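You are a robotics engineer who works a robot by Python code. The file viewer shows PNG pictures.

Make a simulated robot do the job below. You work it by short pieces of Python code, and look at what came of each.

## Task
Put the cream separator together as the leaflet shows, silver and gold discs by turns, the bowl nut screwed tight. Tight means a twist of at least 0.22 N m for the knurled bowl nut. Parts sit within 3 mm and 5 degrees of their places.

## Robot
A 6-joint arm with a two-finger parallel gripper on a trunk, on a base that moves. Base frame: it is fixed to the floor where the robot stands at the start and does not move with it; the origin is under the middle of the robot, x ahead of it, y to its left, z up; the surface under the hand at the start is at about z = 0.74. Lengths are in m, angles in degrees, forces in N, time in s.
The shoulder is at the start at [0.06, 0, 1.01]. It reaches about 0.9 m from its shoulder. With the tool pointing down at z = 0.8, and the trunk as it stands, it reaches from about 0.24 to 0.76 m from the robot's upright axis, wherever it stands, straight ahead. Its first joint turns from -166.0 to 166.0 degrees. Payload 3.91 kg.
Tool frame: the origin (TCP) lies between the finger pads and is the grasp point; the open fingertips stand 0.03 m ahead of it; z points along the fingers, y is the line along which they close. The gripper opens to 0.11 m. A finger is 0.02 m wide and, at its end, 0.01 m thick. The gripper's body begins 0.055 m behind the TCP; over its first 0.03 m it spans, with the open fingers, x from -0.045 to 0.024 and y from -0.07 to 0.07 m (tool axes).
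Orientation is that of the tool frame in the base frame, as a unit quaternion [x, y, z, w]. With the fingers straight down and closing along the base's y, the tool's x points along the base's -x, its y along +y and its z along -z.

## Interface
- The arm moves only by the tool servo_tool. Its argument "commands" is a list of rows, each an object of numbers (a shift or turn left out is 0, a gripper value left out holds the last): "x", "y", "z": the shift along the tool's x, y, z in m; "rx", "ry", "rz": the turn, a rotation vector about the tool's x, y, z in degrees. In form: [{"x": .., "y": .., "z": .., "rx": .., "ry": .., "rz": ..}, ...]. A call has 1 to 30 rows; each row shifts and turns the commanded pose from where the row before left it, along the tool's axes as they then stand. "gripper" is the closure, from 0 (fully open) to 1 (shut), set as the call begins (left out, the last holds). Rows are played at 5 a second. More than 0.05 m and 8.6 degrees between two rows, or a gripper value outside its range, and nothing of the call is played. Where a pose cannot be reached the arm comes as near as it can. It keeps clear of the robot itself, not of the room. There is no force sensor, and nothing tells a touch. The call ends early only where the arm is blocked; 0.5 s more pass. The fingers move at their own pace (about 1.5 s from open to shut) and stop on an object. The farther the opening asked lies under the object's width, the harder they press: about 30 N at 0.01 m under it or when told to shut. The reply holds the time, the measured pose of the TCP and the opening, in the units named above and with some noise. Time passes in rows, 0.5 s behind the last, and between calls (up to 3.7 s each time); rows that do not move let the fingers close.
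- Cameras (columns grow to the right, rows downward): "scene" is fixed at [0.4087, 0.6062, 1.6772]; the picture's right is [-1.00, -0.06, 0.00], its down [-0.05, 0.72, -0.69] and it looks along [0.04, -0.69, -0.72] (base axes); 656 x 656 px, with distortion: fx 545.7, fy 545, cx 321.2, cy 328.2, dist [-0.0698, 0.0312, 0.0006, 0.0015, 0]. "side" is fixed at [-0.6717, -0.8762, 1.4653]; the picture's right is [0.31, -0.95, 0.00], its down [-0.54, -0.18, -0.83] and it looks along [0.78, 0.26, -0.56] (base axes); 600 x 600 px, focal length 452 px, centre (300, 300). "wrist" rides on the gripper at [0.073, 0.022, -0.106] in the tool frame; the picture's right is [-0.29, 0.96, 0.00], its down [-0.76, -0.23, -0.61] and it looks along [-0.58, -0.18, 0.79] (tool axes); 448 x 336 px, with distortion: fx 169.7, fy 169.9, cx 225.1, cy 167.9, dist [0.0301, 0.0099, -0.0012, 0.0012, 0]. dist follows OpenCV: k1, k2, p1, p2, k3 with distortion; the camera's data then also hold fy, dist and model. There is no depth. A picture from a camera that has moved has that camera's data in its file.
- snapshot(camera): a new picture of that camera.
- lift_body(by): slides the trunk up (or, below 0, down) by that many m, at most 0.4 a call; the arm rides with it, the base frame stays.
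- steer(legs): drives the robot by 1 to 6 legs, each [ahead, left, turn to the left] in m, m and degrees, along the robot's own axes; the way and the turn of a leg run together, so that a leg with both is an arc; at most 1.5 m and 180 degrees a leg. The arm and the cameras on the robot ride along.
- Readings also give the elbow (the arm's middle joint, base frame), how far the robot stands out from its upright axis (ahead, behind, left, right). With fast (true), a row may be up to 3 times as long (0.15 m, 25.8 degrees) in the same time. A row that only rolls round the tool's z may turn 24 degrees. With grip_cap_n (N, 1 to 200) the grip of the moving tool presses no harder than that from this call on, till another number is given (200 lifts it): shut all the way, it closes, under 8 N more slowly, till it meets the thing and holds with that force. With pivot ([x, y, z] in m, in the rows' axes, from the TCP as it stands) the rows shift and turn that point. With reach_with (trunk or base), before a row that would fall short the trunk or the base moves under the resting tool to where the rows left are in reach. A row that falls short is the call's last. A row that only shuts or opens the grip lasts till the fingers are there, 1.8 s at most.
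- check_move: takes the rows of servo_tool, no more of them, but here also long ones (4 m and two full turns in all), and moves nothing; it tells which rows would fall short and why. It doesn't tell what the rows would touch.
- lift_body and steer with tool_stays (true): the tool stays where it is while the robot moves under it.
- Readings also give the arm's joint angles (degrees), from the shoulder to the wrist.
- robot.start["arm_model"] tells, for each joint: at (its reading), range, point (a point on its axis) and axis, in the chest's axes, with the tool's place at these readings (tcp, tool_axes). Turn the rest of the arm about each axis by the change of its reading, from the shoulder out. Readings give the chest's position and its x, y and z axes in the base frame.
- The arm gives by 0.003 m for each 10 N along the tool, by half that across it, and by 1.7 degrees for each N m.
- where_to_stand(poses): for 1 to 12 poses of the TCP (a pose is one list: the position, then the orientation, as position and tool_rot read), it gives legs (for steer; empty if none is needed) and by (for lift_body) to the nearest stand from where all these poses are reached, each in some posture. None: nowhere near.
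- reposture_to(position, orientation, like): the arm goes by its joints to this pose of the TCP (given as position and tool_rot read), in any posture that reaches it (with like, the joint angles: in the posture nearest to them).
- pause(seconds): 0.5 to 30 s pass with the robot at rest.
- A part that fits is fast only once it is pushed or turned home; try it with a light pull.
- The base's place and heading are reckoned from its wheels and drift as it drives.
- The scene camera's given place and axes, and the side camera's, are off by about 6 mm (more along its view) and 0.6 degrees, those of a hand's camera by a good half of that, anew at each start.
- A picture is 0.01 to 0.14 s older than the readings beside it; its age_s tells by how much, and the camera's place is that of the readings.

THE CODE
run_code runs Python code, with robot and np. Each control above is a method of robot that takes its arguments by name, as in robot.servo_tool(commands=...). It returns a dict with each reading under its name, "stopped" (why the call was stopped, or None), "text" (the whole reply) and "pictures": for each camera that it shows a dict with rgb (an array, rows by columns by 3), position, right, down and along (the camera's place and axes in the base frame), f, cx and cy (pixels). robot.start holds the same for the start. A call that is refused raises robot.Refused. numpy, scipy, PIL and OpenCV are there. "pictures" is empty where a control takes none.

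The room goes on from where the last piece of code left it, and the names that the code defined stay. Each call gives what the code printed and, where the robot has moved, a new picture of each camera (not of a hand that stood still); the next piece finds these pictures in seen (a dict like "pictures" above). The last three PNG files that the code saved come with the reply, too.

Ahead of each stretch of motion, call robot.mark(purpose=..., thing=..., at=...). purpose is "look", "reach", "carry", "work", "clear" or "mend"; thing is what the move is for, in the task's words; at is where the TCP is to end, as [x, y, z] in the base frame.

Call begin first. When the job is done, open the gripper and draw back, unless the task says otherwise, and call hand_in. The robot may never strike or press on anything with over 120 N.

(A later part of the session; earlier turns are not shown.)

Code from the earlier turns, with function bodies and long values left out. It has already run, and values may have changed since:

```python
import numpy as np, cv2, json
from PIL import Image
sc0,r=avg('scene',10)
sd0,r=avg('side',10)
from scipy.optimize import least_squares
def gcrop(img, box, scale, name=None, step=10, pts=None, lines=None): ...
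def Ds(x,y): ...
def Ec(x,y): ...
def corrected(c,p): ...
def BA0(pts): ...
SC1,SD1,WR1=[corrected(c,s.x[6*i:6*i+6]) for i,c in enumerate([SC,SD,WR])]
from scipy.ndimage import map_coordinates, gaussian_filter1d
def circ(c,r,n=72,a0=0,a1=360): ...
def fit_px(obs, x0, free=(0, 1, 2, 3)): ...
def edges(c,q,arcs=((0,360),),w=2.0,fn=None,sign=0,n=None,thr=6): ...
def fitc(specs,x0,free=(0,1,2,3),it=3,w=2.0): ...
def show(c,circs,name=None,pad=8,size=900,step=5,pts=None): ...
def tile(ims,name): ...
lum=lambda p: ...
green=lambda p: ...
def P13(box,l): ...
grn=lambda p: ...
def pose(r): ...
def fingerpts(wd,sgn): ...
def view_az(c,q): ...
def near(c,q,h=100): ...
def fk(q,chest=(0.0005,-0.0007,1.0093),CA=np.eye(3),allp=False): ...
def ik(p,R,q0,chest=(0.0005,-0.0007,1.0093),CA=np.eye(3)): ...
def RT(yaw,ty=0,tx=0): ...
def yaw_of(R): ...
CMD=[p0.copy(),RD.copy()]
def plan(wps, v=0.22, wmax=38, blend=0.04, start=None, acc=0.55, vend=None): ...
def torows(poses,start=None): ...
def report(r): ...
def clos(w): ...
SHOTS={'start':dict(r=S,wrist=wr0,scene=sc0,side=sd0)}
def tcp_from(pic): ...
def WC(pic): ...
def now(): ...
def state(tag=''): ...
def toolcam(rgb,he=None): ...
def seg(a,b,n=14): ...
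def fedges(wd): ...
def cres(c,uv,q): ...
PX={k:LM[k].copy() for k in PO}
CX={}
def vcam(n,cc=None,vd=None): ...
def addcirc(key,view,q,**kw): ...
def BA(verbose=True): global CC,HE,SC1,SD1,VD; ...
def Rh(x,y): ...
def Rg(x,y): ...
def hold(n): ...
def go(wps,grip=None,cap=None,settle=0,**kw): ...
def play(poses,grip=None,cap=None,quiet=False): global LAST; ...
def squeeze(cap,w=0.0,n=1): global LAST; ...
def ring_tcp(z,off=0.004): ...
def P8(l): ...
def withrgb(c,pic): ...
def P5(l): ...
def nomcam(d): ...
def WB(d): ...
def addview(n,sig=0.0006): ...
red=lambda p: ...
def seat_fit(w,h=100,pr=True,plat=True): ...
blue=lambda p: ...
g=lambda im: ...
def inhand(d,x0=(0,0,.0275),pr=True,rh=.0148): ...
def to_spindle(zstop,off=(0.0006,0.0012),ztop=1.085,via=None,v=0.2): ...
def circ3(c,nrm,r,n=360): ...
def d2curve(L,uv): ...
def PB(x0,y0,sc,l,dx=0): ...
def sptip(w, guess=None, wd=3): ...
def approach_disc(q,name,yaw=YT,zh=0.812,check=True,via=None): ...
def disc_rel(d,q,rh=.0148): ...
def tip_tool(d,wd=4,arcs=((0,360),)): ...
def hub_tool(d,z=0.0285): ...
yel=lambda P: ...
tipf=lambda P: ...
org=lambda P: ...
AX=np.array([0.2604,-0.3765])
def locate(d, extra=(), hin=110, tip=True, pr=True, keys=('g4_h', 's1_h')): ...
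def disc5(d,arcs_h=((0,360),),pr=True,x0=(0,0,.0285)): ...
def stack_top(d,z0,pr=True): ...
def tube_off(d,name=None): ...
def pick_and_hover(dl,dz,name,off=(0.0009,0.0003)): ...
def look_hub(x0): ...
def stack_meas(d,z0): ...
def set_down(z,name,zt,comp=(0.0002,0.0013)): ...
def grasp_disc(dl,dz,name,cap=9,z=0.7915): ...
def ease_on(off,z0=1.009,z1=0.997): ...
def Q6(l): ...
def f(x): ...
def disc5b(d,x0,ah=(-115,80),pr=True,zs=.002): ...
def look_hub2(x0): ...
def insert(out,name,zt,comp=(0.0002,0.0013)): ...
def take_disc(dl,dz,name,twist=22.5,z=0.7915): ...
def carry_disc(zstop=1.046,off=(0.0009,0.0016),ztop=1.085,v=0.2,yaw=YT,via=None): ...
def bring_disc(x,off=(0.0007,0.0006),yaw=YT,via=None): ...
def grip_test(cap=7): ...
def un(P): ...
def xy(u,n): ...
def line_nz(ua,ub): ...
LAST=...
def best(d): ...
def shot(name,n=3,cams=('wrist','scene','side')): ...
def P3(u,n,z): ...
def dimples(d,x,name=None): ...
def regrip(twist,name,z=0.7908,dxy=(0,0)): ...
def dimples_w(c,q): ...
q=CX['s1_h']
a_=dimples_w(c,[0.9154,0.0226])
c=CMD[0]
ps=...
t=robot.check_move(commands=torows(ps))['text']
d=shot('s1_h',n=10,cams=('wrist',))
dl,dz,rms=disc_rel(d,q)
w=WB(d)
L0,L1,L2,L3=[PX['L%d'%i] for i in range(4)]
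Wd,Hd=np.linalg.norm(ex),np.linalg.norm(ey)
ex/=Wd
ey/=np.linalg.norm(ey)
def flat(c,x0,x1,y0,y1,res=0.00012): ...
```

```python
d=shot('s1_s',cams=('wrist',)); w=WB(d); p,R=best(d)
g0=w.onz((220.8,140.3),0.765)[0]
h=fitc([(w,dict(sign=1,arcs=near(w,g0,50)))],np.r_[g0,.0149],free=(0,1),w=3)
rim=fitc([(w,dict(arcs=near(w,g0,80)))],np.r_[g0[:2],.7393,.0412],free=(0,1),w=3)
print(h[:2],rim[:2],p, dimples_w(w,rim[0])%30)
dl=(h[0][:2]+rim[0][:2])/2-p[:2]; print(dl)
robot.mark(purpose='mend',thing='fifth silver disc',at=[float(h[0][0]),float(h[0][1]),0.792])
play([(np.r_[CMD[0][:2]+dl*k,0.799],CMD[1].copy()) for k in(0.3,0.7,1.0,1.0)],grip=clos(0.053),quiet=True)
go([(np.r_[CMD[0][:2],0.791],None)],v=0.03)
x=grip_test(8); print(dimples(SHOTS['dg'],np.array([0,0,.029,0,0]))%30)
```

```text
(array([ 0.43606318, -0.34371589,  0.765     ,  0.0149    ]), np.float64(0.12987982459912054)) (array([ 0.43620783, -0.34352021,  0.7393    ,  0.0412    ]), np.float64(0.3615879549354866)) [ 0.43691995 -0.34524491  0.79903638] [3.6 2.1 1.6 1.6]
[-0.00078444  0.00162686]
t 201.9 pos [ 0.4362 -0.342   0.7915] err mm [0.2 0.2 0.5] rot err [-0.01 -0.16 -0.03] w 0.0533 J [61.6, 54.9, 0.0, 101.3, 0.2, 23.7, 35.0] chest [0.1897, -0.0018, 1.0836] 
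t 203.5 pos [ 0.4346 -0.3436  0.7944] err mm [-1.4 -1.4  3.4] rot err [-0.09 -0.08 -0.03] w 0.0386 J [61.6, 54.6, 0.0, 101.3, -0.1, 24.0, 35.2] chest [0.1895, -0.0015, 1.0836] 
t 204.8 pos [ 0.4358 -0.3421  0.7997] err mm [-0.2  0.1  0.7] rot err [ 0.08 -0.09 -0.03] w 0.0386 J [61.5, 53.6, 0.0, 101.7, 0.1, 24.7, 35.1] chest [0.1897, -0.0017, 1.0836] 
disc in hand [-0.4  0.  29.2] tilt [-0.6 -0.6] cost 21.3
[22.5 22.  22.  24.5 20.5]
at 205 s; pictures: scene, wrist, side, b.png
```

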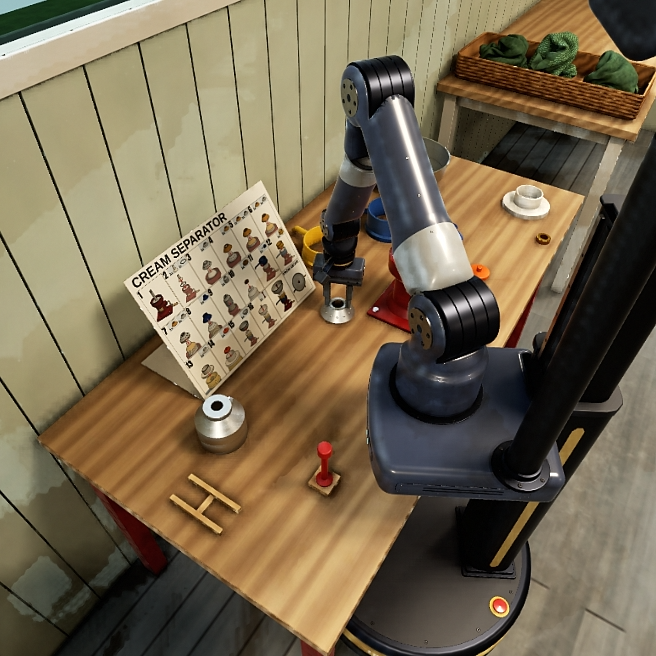

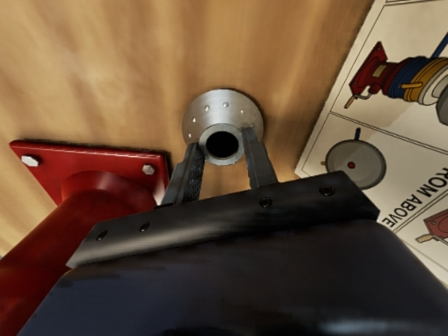

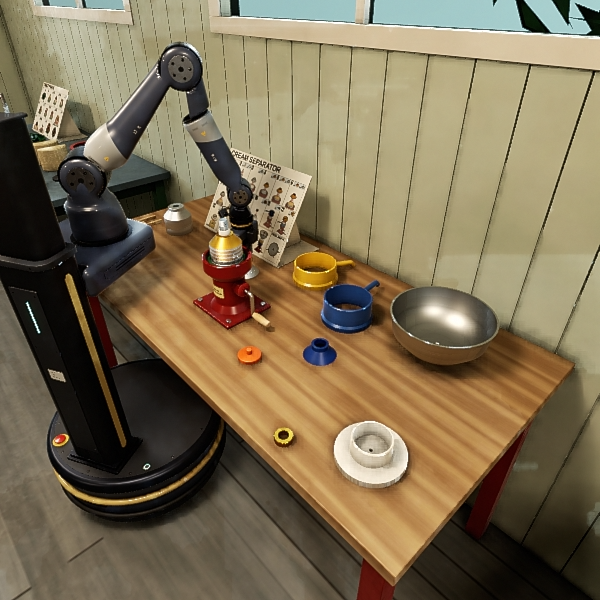

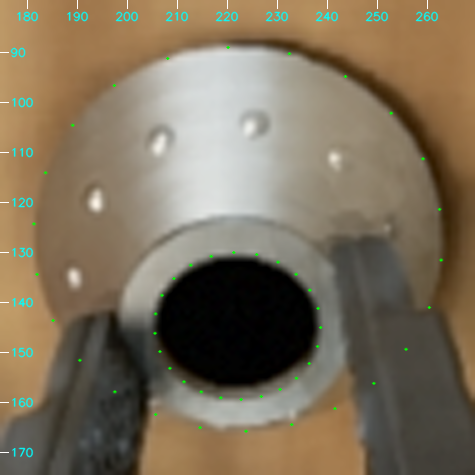

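```python
# new landmarks for the hand camera, taken from an earlier well-located view
c,p,R=locate(SHOTS['g1_p3'],pr=False); LMK={}
for k,q0,kw in(('boltA',np.r_[PX['boltA'],.0068],dict(sign=-1,fn=blue)),('boltB',np.r_[PX['boltB'],.0068],dict(sign=-1,fn=blue)),('float',np.r_[PX['float'][:2],.752,.03],dict(sign=-1,fn=org))):
    f_=fitc([(c,kw)],q0,free=(0,1,3),w=3); LMK[k]=(f_[0],kw); print(k,f_[0].round(4),round(f_[1],2))
_locate=locate
def locate(d,extra=None,hin=110,tip=True,pr=True,keys=()):
    w=WB(d); ex_=[]
    for k,(q0,kw) in LMK.items():
        u=w.proj(q0[:3])[0]
        if 20<u[0]<430 and 12<u[1]<130: ex_.append((q0,dict(kw)))
    return _locate(d,extra=ex_+list(extra or []),hin=hin,tip=tip,pr=pr,keys=keys)
robot.mark(purpose='carry',thing='fifth silver disc',at=[float(AX[0]),float(AX[1]),0.997])
TOFF=np.array([0.0004,-0.0002])
out=bring_disc(np.array([-0.0002,0,.029,0,0]),off=(0.0,0.0003)); xk=disc5b(SHOTS['dt'],x,ah=(-180,180))
```

```text
boltA [ 0.1763 -0.4077  0.7549  0.0064] 0.13
boltB [ 0.2426 -0.2891  0.7553  0.0064] 0.22
float [ 0.0777 -0.5069  0.752   0.0295] 0.51
t 209.3 pos [ 0.2606 -0.3782  1.0463] err mm [ 0.4 -2.1  0.3] rot err [ 0.33 -0.09  0.13] w 0.0388 J [88.4, 20.0, 0.0, 98.1, 0.1, 62.1, -59.3] chest [0.1904, -0.0008, 1.0827] 
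disc in hand [-1.  -0.2 29.5] tilt [ 1.  -0.2] cost 5.1
locate n 4 shift [-0.5  1.   0.3] [ 0.01 -0.04  0.  ] tcp-axis [-0.2 -1. ] z 1.0466 true-cmd [-0.  -1.4  0.6]
over tip, off [ 0.6 -1.5]
t 210.7 pos [ 0.2588 -0.3787  1.0117] err mm [-1.4 -2.6  0.7] rot err [ 0.22 -0.06  0.13] w 0.0388 J [88.5, 23.3, 0.0, 100.7, 0.1, 56.1, -59.4] chest [0.1904, -0.0008, 1.0827] 
locate n 4 shift [0.4 1.2 0.5] [-0.01  0.   -0.03] tcp-axis [-0.7 -0.9] z 1.0121 true-cmd [-0.5 -1.3  1.1]
disc in hand [ 0.1 -0.  27.8] tilt [-1.5 -0.1] cost 18.6
hub off [-1.1 -0.6] z 0.9803
disc in hand [-1.  -0.2 29.5] tilt [ 1.  -0.2] cost 5.0
at 211 s; pictures: scene, wrist, side, a.png
```

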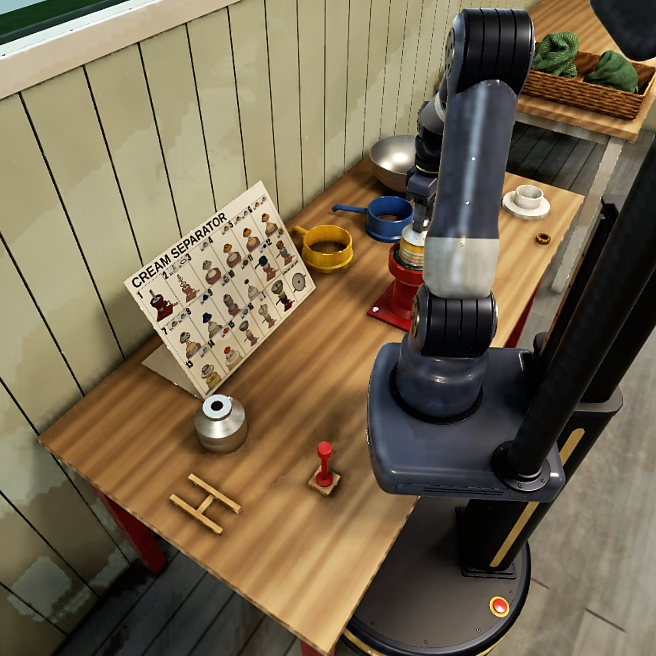

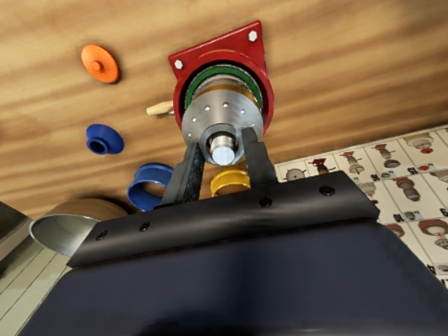

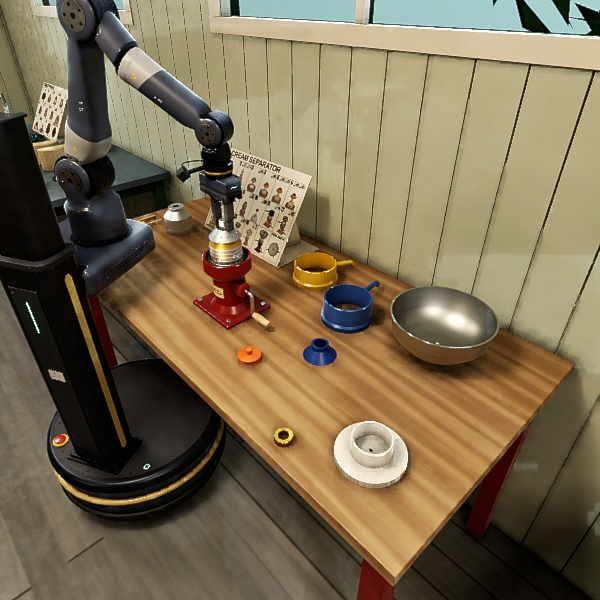

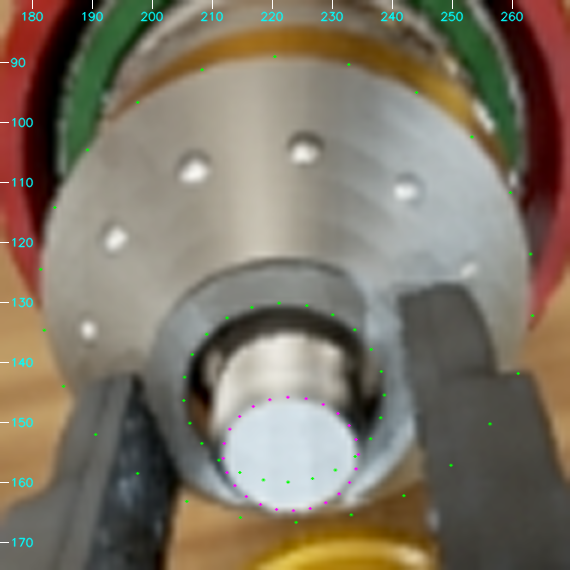

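```python
out=(np.array([-0.0007,0,0.029,0,0]),np.array([-0.0006,-0.0011]))
def set_down(z,name,zt,comp=(0.0,0.0)):
    if abs(CMD[0][2]-z)>0.0012: r=go([(np.r_[CMD[0][:2]+comp,z],None)],v=0.05)
    robot.mark(purpose='clear',thing=name,at=[float(AX[0]),float(AX[1]),1.058])
    squeeze(9,0.056)
    d=shot('rel'); c,p,R=locate(d,hin=135,tip=False); stack_meas(d,zt)
    a=withrgb(SC1,d['scene']); b=withrgb(SD1,d['side'])
    tile([gcrop(g(c.rgb),(165,70,280,200),4,step=20),gcrop(b.rgb,(200,212,252,272),9,step=10)],'a.png')
    return d
d=insert(out,'fifth silver disc',0.9675,comp=(0.0,0.0))
```

```text
t 212.7 pos [ 0.2612 -0.3757  0.9983] err mm [ 0.4 -0.7  0.3] rot err [ 0.22 -0.06  0.13] w 0.0388 J [88.3, 24.6, 0.0, 101.8, 0.1, 53.7, -59.2] chest [0.1904, -0.0008, 1.0827] 
disc in hand [ 0.8  0.4 25.8] tilt [-2.5 -0.2] cost 28.0
rim moved mm 0.5
t 213.5 pos [ 0.261  -0.3762  0.998 ] err mm [ 0.2 -1.2  0. ] rot err [ 0.33 -0.09  0.13] w 0.0556 J [88.4, 24.7, 0.0, 101.8, 0.1, 53.7, -59.3] chest [0.1904, -0.0008, 1.0827] 
locate n 4 shift [-0.2  0.6  0.4] [-0.08  0.04 -0.03] tcp-axis [0.2 0.1] z 0.998 true-cmd [-0.2 -1.4  0. ]
collar off [ 1.3 -0.6] 0.27 free [ 1.1 -0.4] 0.9681 0.13
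at 214 s; pictures: scene, wrist, side, a.png
```

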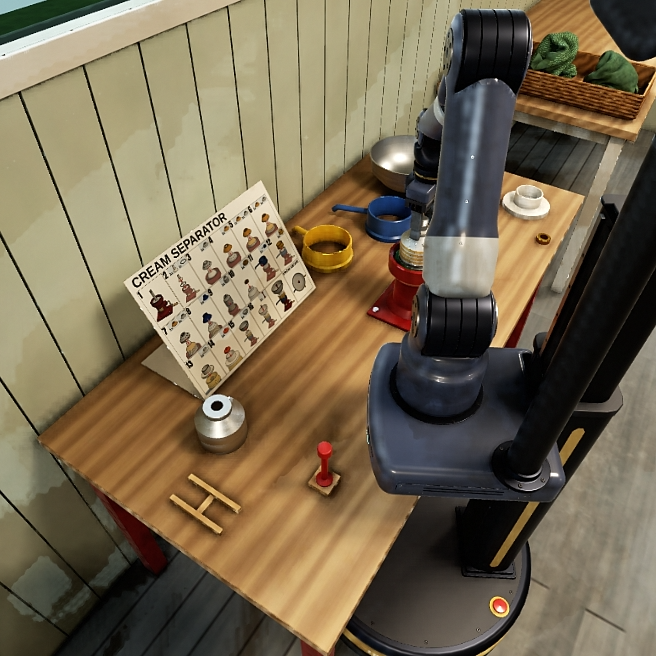

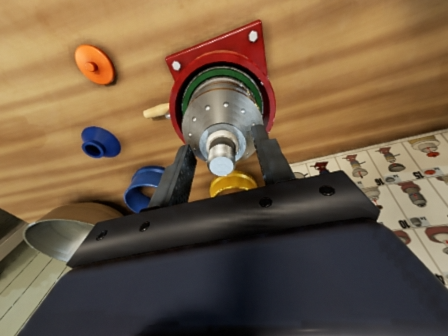

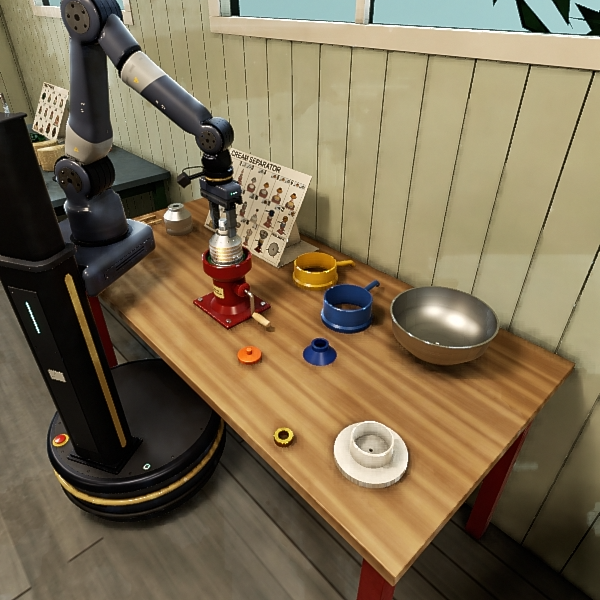

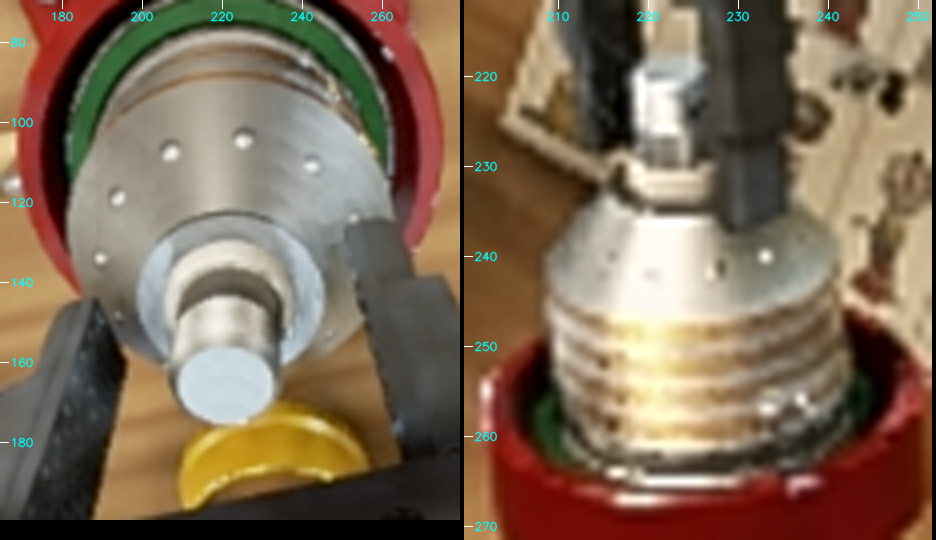

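```python
bl=lambda P:P[:,2]-P[:,0]
c1=locate(SHOTS['rel'],hin=135,pr=False)[0]; c2=vcam('ring_p'); sc_=withrgb(SC1,sc0); sd_=withrgb(SD1,sd0)
b0=np.array([0.138,-0.668,0.777])
brim=fitc([(c,dict(fn=bl,sign=-1,arcs=near(c,b0,100))) for c in(c1,c2,sc_,sd_)],np.r_[b0[:2],.74,.041],w=3); print(brim[:2])
bh=fitc([(c,dict(fn=blue,sign=1)) for c in(c1,c2,sd_)],np.r_[brim[0][:2],.777,.0149],free=(2,3),w=1.5); print(bh[:2])
tile([show(c,[brim[0],bh[0],np.r_[bh[0][:3],.021]],size=380,pad=4) for c in(c1,c2,sd_)],'a.png')
q=np.r_[brim[0][:2],bh[0][2]]
robot.mark(purpose='reach',thing='blue top disc',at=[float(q[0]),float(q[1]),0.80])
c=CMD[0]; dv=(q[:2]-c[:2])/np.linalg.norm(q[:2]-c[:2])
ps=plan([(np.r_[c[:2],1.058],None),(np.r_[c[:2]+dv*0.125,1.045],None),(np.r_[q[:2],0.92],RT(-60)),(np.r_[q[:2],0.826],None)],blend=0.03,vend=(0.08,0.03))
t=robot.check_move(commands=torows(ps+[(np.r_[q[:2],0.797],RT(-60))]))['text']; print(len(ps),t)
qq=ik(np.r_[q[:2],0.797],RT(-60),LAST['joint angles'],np.array(LAST['chest position'])); print(qq,fk(qq[0],np.array(LAST['chest position']),allp=True)[2][3].round(3))
if 'every row' in t:
    r=play(ps+[ps[-1]]*2,grip=clos(0.06)); d=shot('bl_h',cams=('wrist',)); w=WB(d); p,R=best(d)
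    rr=fitc([(w,dict(fn=bl,sign=-1,arcs=near(w,q,100)))],brim[0],free=(0,1),w=4); print(rr[:2],p)
    gcrop(g(w.rgb),(175,70,275,170),6,'b.png',step=10,lines=[w.proj(circ(rr[0][:3],rr[0][3],24)),w.proj(circ(np.r_[rr[0][:2],q[2]],.0149,24)),w.proj(circ(np.r_[rr[0][:2],q[2]],.021,24))])
```

```text
(array([ 0.13832157, -0.66595111,  0.73976957,  0.04036838]), np.float64(0.1743178337226884))
(array([ 0.13832157, -0.66595111,  0.77444381,  0.01419986]), np.float64(0.20901333833843574))
15 every row is in reach
(array([ 99.6,  87.4,   0. ,  19.7,   0. ,  72.9, -39.6]), np.float64(0.0)) [ 0.19  -0.358  1.129]
t 217.8 pos [ 0.1385 -0.6666  0.8264] err mm [ 0.2 -0.6  0.4] rot err [-0.07 -0.36 -0.16] w 0.0596 J [99.6, 83.9, 0.0, 21.8, 0.3, 74.3, -39.5] chest [0.1902, -0.0009, 1.0826] 
(array([ 0.13854369, -0.66652481,  0.73976957,  0.04036838]), np.float64(0.24737083756300302)) [ 0.13845984 -0.66596169  0.8263912 ]
at 218 s; pictures: scene, wrist, side, a.png, b.png
```

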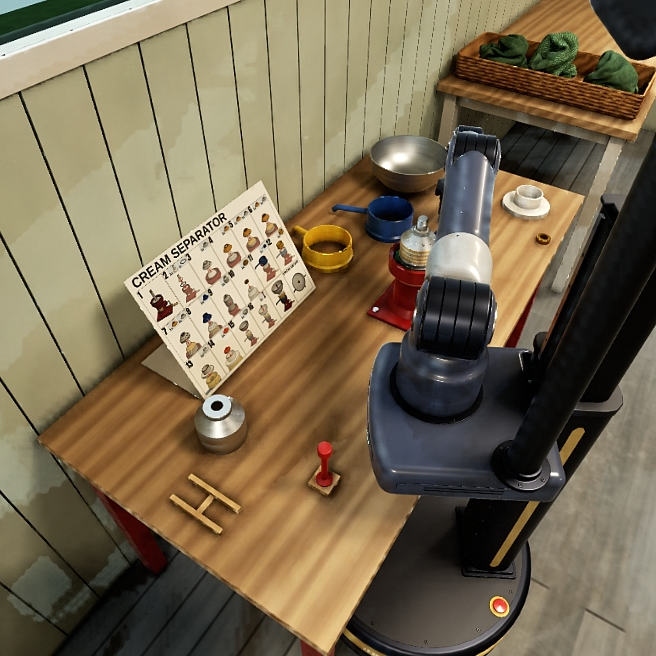

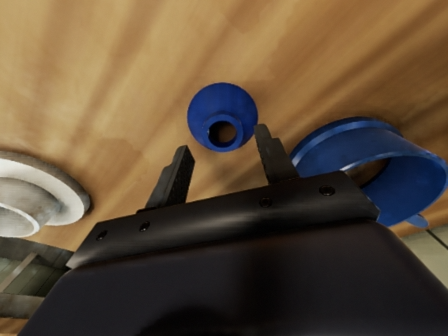

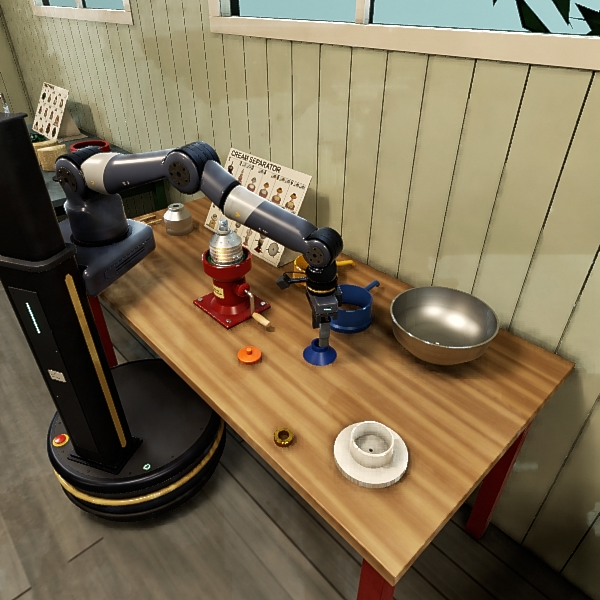

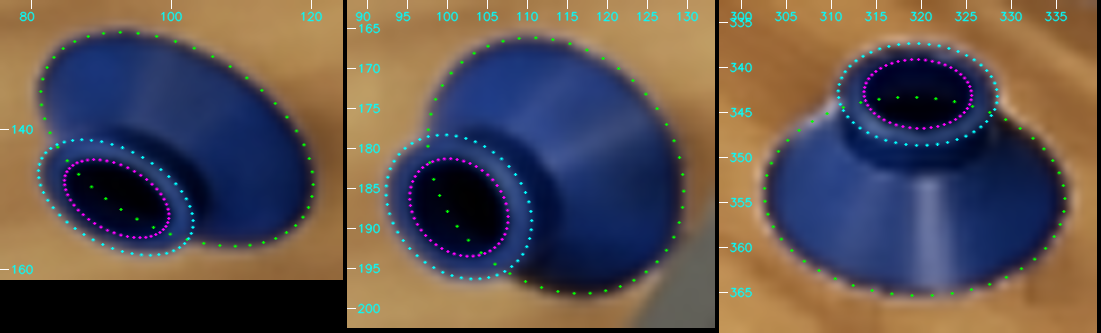

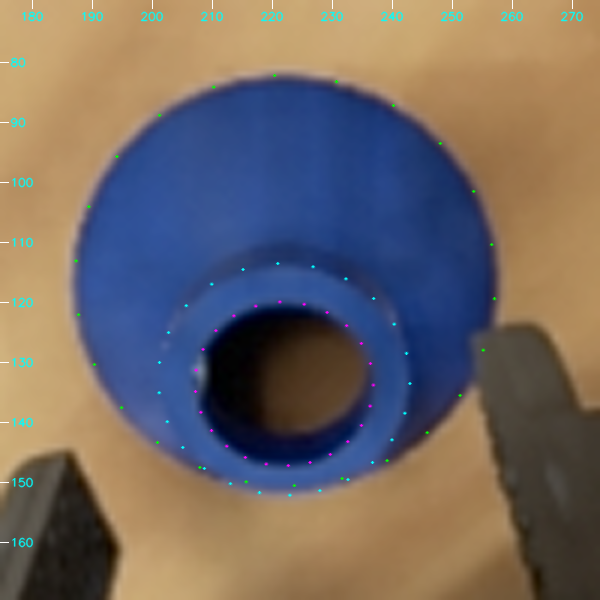

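```python
dl=rr[0][:2]-p[:2]
go([(np.r_[CMD[0][:2]+dl,0.7968],None)],v=0.06,grip=clos(0.054))
r=squeeze(15)
def blue_hand(d,x0=(0,0,.022)):
    tc=toolcam(d['wrist']['rgb'])
    rim=fitc([(tc,dict(fn=bl,sign=-1,arcs=((-85,68),)))],[x0[0],x0[1],x0[2]+.0352,.0404],free=(0,1),w=4)
    h=fitc([(tc,dict(arcs=((-70,70),)))],[rim[0][0],rim[0][1],x0[2],.0146],free=(0,1),w=2.5)
    print('rim',(rim[0]*1000).round(1),round(rim[1],2),'hole',(h[0]*1000).round(1),round(h[1],2))
    gcrop(g(tc.rgb),(175,80,270,180),5,'a.png',step=10,lines=[tc.proj(np.vstack([circ(rim[0][:3],.0404,24),circ(h[0][:3],.0146,24)]))])
    return rim[0],h[0]
d=shot('bl_g',cams=('wrist',)); zt_=best(d)[0][2]-0.775; print(zt_); rim,h=blue_hand(d,(0,0,zt_))
robot.mark(purpose='carry',thing='blue top disc',at=[float(AX[0]),float(AX[1]),1.005])
if 0.036<r['gripper_width']<0.044:
    ps=carry_disc(1.05,off=(0.0,0.001),ztop=1.088)
    r=play(ps+[ps[-1]])
    d=shot('bl_t',cams=('wrist',)); rim,h=blue_hand(d,(0,0,zt_)); c,p,R=locate(d,tip=False); print('off',((p+R@h[:3])[:2]-AX)*1000)
```

```text
t 219.2 pos [ 0.1384 -0.6656  0.7969] err mm [-0.   0.9  0.1] rot err [ 0.21  0.14 -0.26] w 0.0536 J [99.5, 87.3, 0.0, 19.8, 0.0, 73.0, -39.3] chest [0.1903, -0.0009, 1.0826] 
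t 220.4 pos [ 0.1382 -0.6658  0.797 ] err mm [-0.2  0.7  0.2] rot err [ 0.45 -0.13 -0.16] w 0.0399 J [99.5, 87.6, 0.0, 19.1, 0.1, 73.6, -39.3] chest [0.1903, -0.0009, 1.0826] 
0.021956087356046594
rim [ 0.  -0.5 57.2 40.4] 0.23 hole [ 0.4  0.2 22.  14.6] 0.14
t 224.6 pos [ 0.2608 -0.3755  1.0526] err mm [0.4 0.  2.6] rot err [ 0.16 -0.28 -0.09] w 0.0399 J [88.5, 19.0, 0.0, 98.0, 0.3, 63.2, -59.3] chest [0.1894, -0.0004, 1.082] 
rim [ 0.2 -0.5 57.2 40.4] 0.3 hole [ 0.4  0.3 22.  14.6] 0.32
locate n 4 shift [0.  0.8 0.5] [ 0.01 -0.01  0.05] tcp-axis [0.  2.1] z 1.053 true-cmd [0.  1.1 3. ]
off [-0.0985075  2.6679734]
at 225 s; pictures: scene, wrist, side, a.png
```

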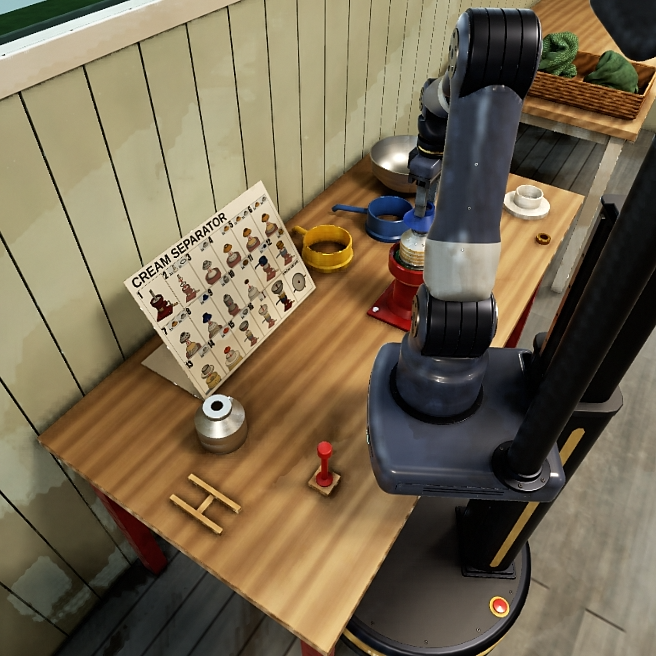

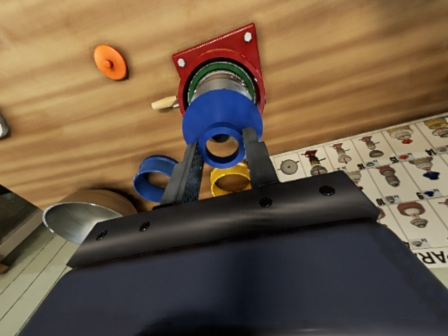

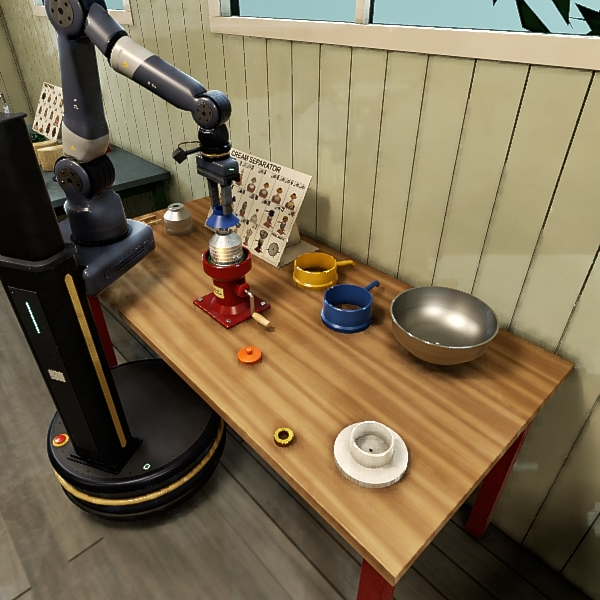

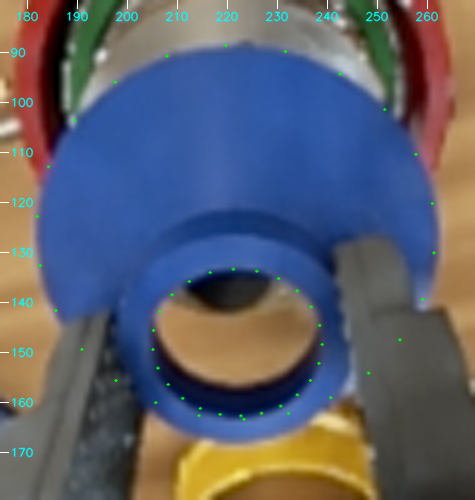

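```python
xy_=CMD[0][:2]+[0.0003,-0.0011]
go([(np.r_[xy_,1.044],None),(np.r_[xy_,1.0165],None)],v=0.045,settle=2)
d=shot('bl_p',cams=('wrist',)); rim,h=blue_hand(d,(0,0,zt_)); c,p,R=locate(d)
off=(p+R@np.array([0.0003,0,0.036]))[:2]-AX-TOFF; print('off',off*1000)
```

```text
t 225.9 pos [ 0.2613 -0.3771  1.0192] err mm [ 0.6 -0.5  2.7] rot err [ 0.16 -0.28  0.13] w 0.0399 J [88.3, 22.4, 0.0, 100.5, 0.3, 57.3, -59.2] chest [0.1894, -0.0004, 1.082] 
rim [ 0.2 -0.5 57.2 40.4] 0.38 hole [-0.2  1.2 22.  14.6] 0.43
locate n 4 shift [0.3 1.1 0.8] [-0.01  0.04 -0.03] tcp-axis [1.2 1.1] z 1.019 true-cmd [0.9 1.2 2.5]
off [0.67920555 1.61366748]
at 226 s; pictures: scene, wrist, side, a.png
```

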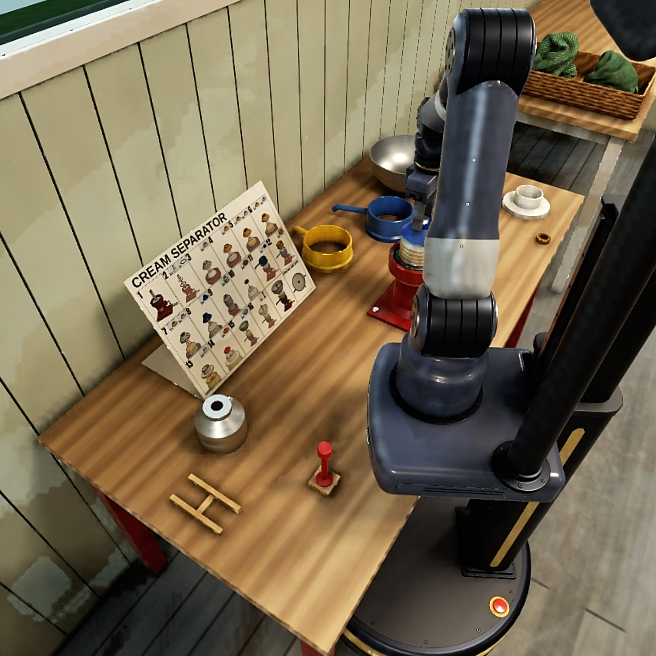

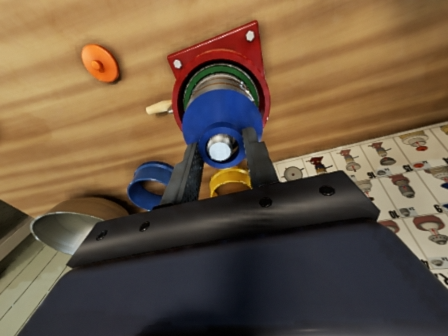

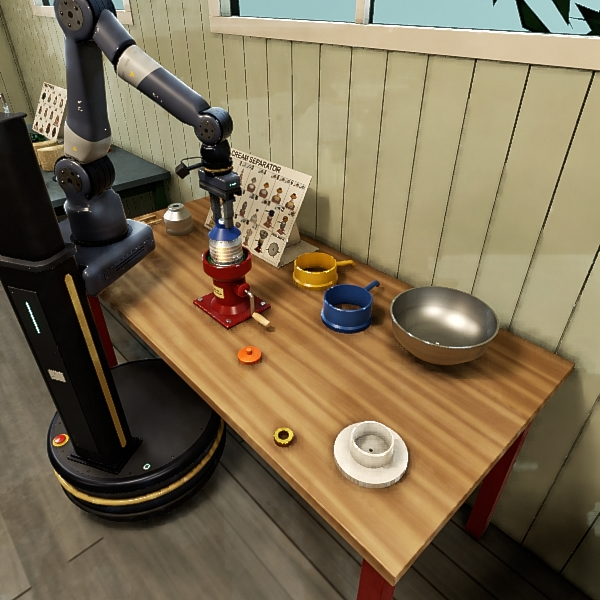

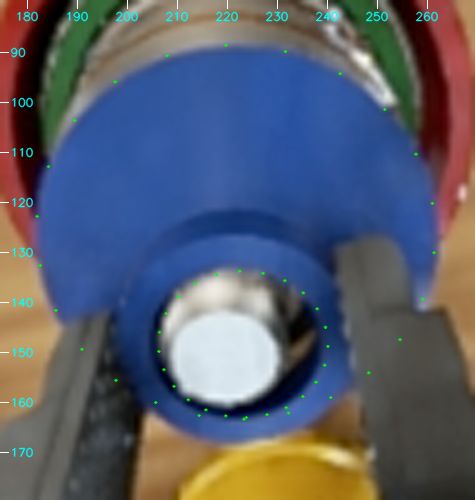

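```python
xy_=CMD[0][:2]-off*[0.9,0.9]
r=play([(np.r_[xy_,z],CMD[1].copy()) for z in(1.014,1.012,1.010,1.008,1.006,1.004,1.0028)])
d=shot('bl_d'); rim,h=blue_hand(d,(0,0,zt_)); c,p,R=locate(d)
b=withrgb(SD1,d['side']); gcrop(b.rgb,(200,205,252,268),8,'b.png',step=10,lines=[b.proj(circ(np.r_[AX,0.947],.0404,24))])
```

```text
t 227.9 pos [ 0.2612 -0.3795  1.0052] err mm [ 1.1 -1.4  2.4] rot err [ 0.19 -0.17  0.13] w 0.0384 J [88.3, 24.3, 0.0, 100.9, 0.1, 55.1, -59.1] chest [0.1893, -0.0001, 1.082] 
rim [ 3.  -0.9 57.2 40.4] 0.64 hole [ 0.3  0.4 22.  14.6] 0.36
locate n 5 shift [0.3 0.8 0.2] [-0.04  0.1  -0.03] tcp-axis [ 0.8 -1.5] z 1.0047 true-cmd [1.2 0.  1.9]
at 228 s; pictures: scene, wrist, side, a.png, b.png
```

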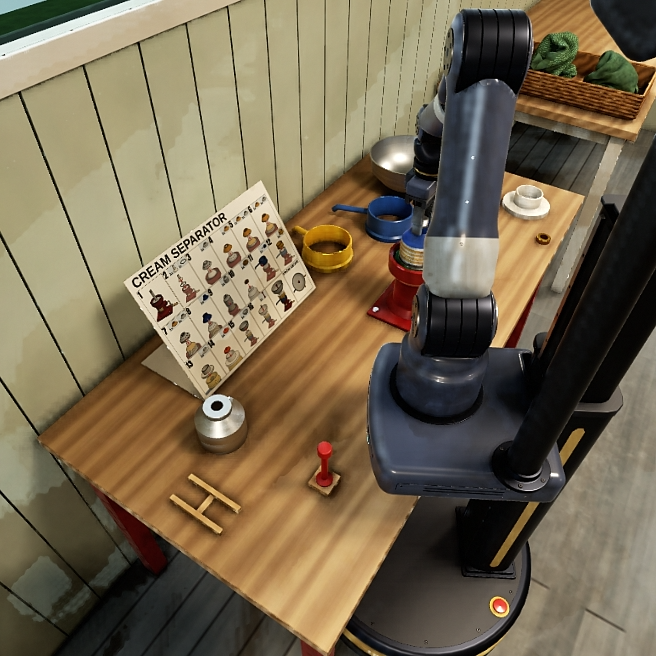

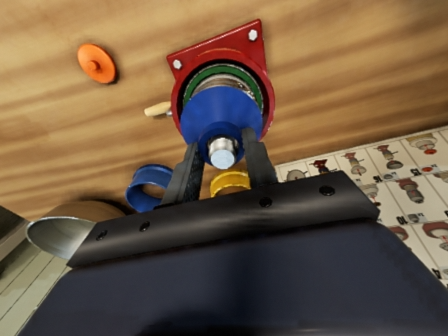

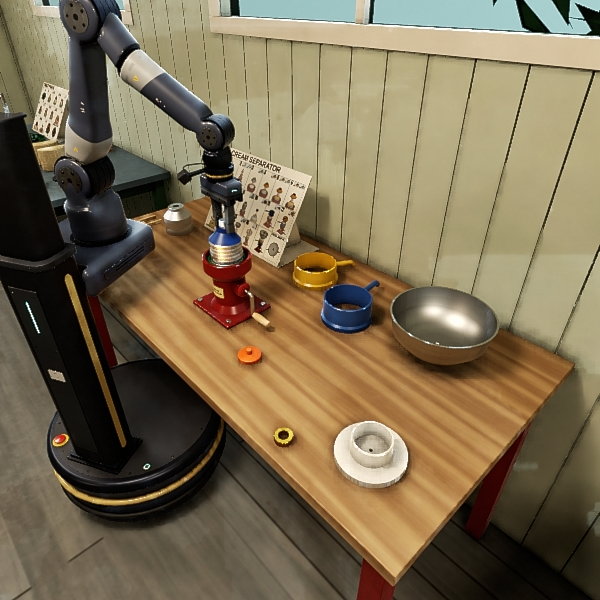

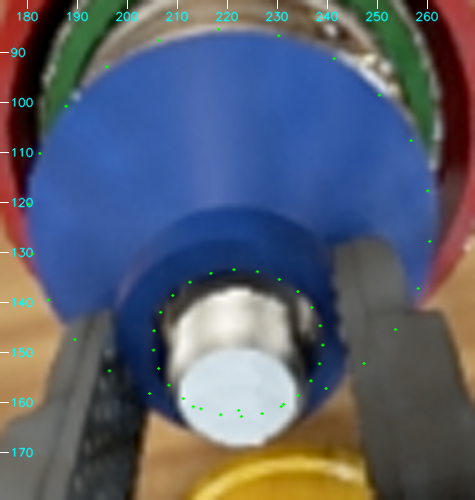

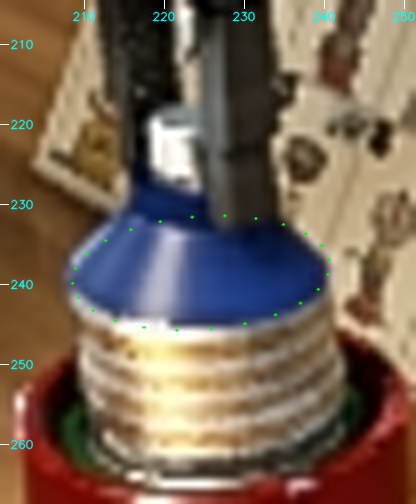

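```python
robot.mark(purpose='clear',thing='blue top disc',at=[float(AX[0]),float(AX[1]),1.058])
squeeze(15,0.066,n=2)
d=shot('bl_r',n=5); c,p,R=locate(d)
a=withrgb(SC1,d['scene']); b=withrgb(SD1,d['side'])
def fit3d(obs,x0,r_):
    def f(x):
        n=np.array([x[3],x[4],1.]); n/=np.linalg.norm(n)
        return np.concatenate([d2curve(cc.proj(circ3(x[:3]+n*hh,n,rr_,720)),uv)/(0.2*np.sqrt(len(uv)/4)) for cc,hh,rr_,uv in obs])
    sx=least_squares(f,np.r_[x0,0,0],x_scale=[.001]*3+[.02]*2,loss='soft_l1'); return sx.x,sx.cost
q0=np.r_[AX,.948,.0404]
ob=[(c,0,.0404,edges(c,q0,arcs=near(c,AX,100),fn=bl,sign=-1,w=4)),(b,0,.0404,edges(b,q0,arcs=near(b,AX,100),fn=bl,sign=-1,w=2.5)),(a,0,.0404,edges(a,q0,arcs=((0,85),),fn=bl,sign=-1,w=2.5))]
x,cost=fit3d(ob,q0[:3],.0404); print((x[:3]-np.r_[AX,0]).round(4),np.degrees(x[3:]).round(1),cost)
n=np.r_[x[3:],1]; n/=np.linalg.norm(n); Ls=np.vstack([circ3(x[:3],n,.0404,24),circ3(x[:3]+n*.0352,n,.0205,24)])
tile([gcrop(g(c.rgb),(170,70,275,185),5,step=10,lines=[c.proj(Ls)]),gcrop(b.rgb,(200,210,252,268),10,step=10,lines=[b.proj(Ls)]),gcrop(a.rgb,(392,205,432,270),9,step=10,lines=[a.proj(Ls)])],'a.png')
```

```text
t 229.0 pos [ 0.2629 -0.3807  1.0031] err mm [ 2.8 -2.6  0.3] rot err [ 0.19 -0.17  0.13] w 0.0663 J [88.2, 24.4, 0.0, 100.9, 0.2, 54.9, -59.1] chest [0.1894, -0.0004, 1.082] 
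locate n 5 shift [-0.2  1.1  0.5] [ 0.01  0.07 -0.01] tcp-axis [ 1.6 -1.8] z 1.0034 true-cmd [ 1.9 -0.3  0.6]
[-9.000e-04 -5.000e-04  9.441e-01] [1.9 0.7] 29.317984489079162
at 229 s; pictures: scene, wrist, side, a.png
```

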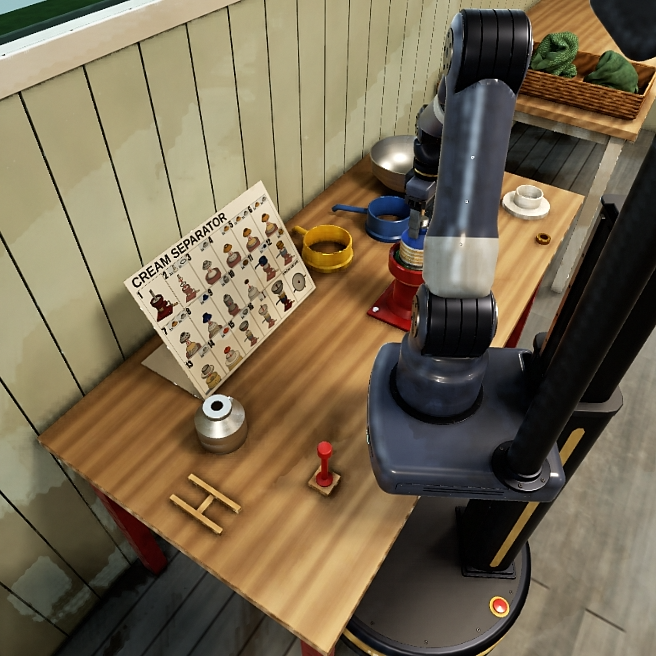

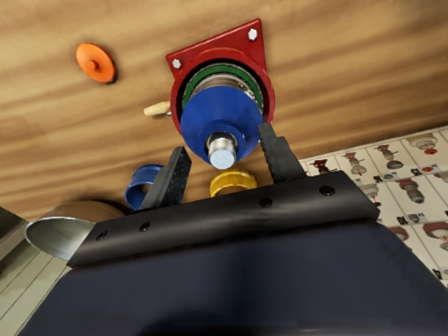

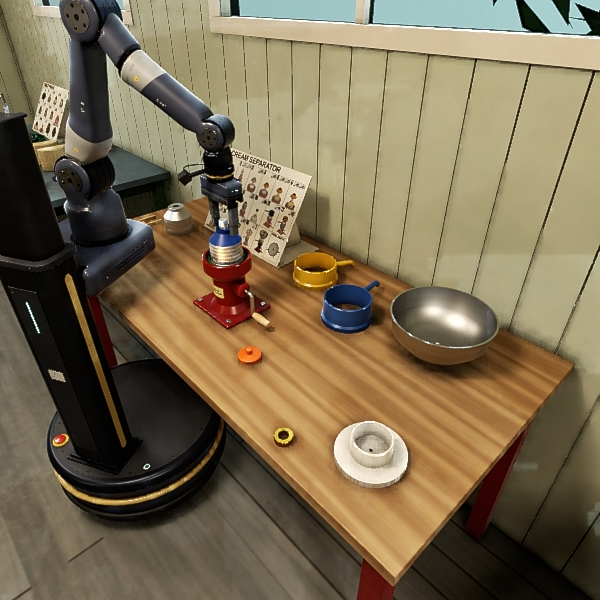

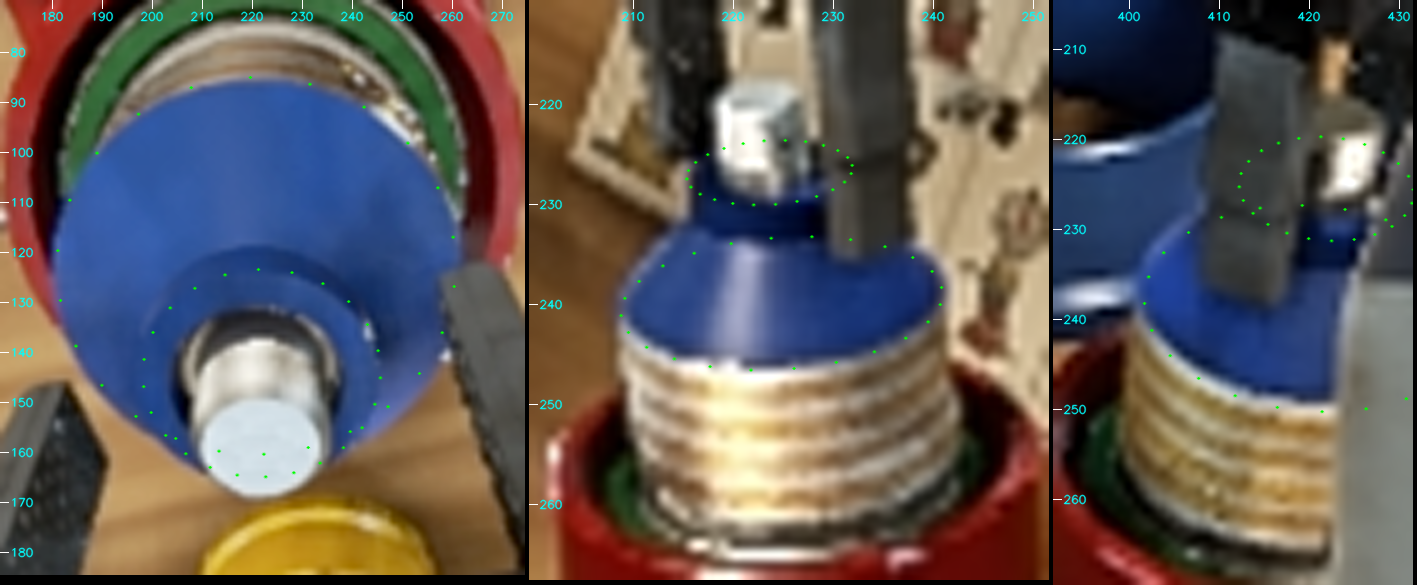

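```python
w=WB(SHOTS['drv1']); Image.fromarray(flat(w,-0.36,0.0,-0.19,0.0,res=0.00026)).save('a.png')
sc_=withrgb(SC1,sc0); sd_=withrgb(SD1,sd0); H0=PX['hood']
ht=fitc([(sc_,dict(sign=-1,fn=blue)),(sd_,dict(arcs=((-60,120),)))],np.r_[H0,.027],free=(0,1,3),w=2); hh=fitc([(sc_,dict(sign=1))],np.r_[H0,.011],free=(0,1,3),w=2); print(ht[:2],hh[:2])
hb=fitc([(sc_,dict(arcs=near(sc_,H0,80))),(sd_,dict(arcs=near(sd_,H0,80)))],np.r_[ht[0][:2],.74,.051],free=(2,3),w=2); print(hb[:2])
hs=fitc([(sc_,dict(arcs=near(sc_,H0,110))),(sd_,dict(arcs=near(sd_,H0,80)))],np.r_[ht[0][:2],.797,.05],free=(2,3),w=2.5); print(hs[:2])
cs=[ht[0],hh[0],hb[0],hs[0],ht[0]-[0,0,.009,0]]
tile([show(c,cs,size=520,pad=4) for c in(sc_,sd_)],'b.png')
print(np.degrees(np.arctan2(*(sc_.onz(Ec(487,93),.829)[0][:2]-ht[0][:2])[::-1])))
```

```text
(array([0.64612848, 0.01481437, 0.83448054, 0.02687771]), np.float64(0.19923717603898278)) (array([0.64653525, 0.01417824, 0.83448054, 0.01131952]), np.float64(0.10794591189417986))
(array([0.64612848, 0.01481437, 0.73860935, 0.04759652]), np.float64(0.3945102883565734))
(array([0.64612848, 0.01481437, 0.79943992, 0.04801619]), np.float64(0.3235622068003297))
-128.83504626078025
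at 229 s; pictures: a.png, b.png
```

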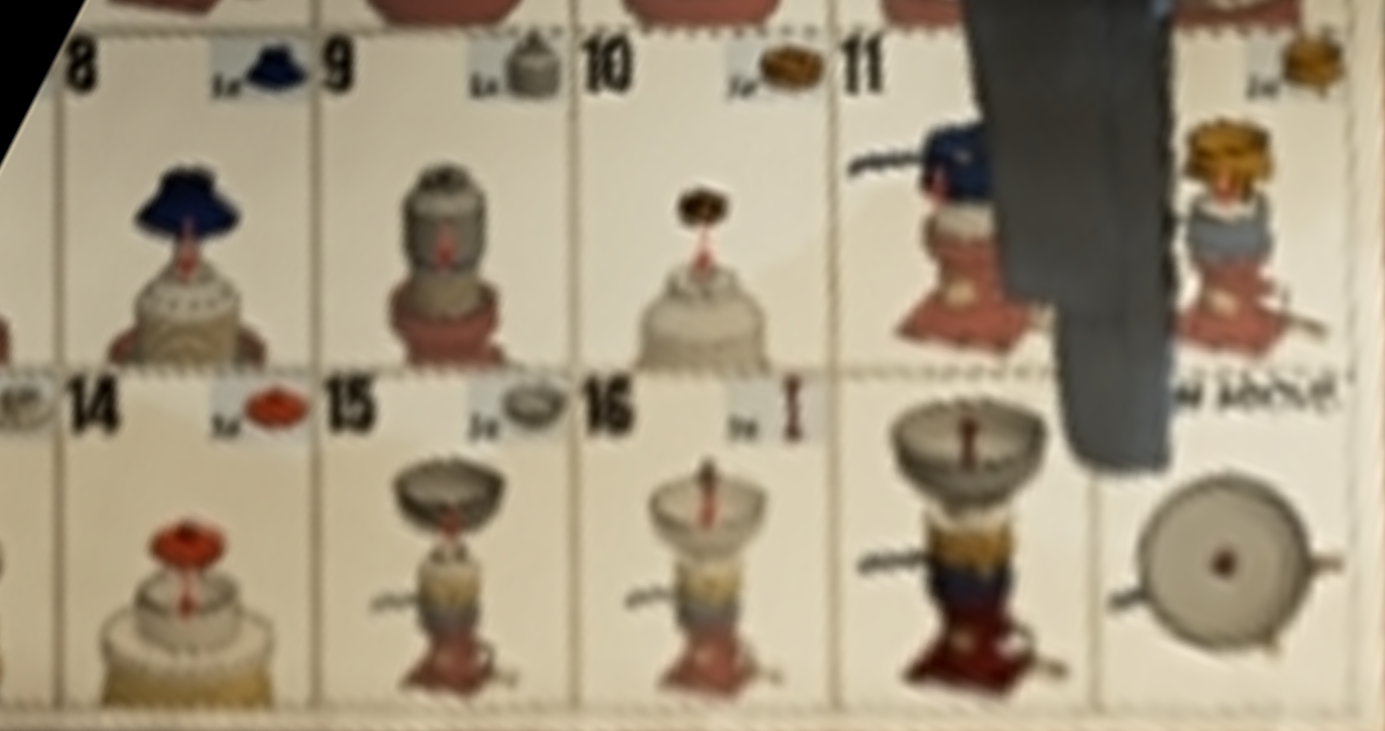

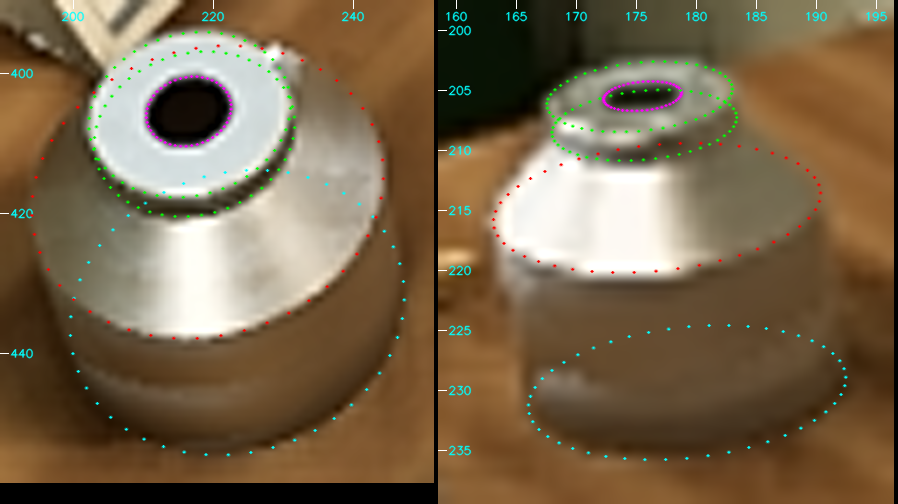

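```python
q=np.array([0.6465,0.0143,0.8343])
robot.mark(purpose='reach',thing='bowl hood',at=[float(q[0]),float(q[1]),0.857])
c=CMD[0]
ps=plan([(np.r_[c[:2],1.062],None),(P3(-0.08,0.47,1.055),None),(np.r_[q[:2],0.97],RT(-75)),(np.r_[q[:2],0.885],None)],blend=0.04,vend=(0.08,0.03))
t=robot.check_move(commands=torows(ps))['text']; print(len(ps),t)
r=play(ps+[ps[-1]]*2,grip=clos(0.074)); d=shot('hd_h',n=5,cams=('wrist',)); w=WB(d); p,R=best(d)
h=fitc([(w,dict(sign=1))],np.r_[q,.0115],free=(0,1,3),w=4); nk=fitc([(w,dict(sign=-1,fn=blue))],np.r_[h[0][:3],.0268],free=(0,1,3),w=3); print(h[:2],nk[:2],p)
gcrop(g(w.rgb),(160,50,290,180),6,'a.png',step=10,lines=[w.proj(circ(h[0][:3],h[0][3],16)),w.proj(circ(nk[0][:3],nk[0][3],24))])
```

```text
19 every row is in reach
t 233.9 pos [0.6478 0.0132 0.8868] err mm [ 1.3 -1.1  1.8] rot err [-0.16 -0.02  0.02] w 0.0743 J [-1.8, 40.9, 0.0, 101.6, -0.2, 37.3, 76.9] chest [0.191, -0.001, 1.0837] 
(array([0.64643965, 0.01348915, 0.8343    , 0.01122445]), np.float64(0.21617100753440857)) (array([0.64642085, 0.01391456, 0.8343    , 0.02678349]), np.float64(0.4015500136685204)) [0.64733971 0.0122451  0.88781185]
at 234 s; pictures: scene, wrist, side, a.png
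```

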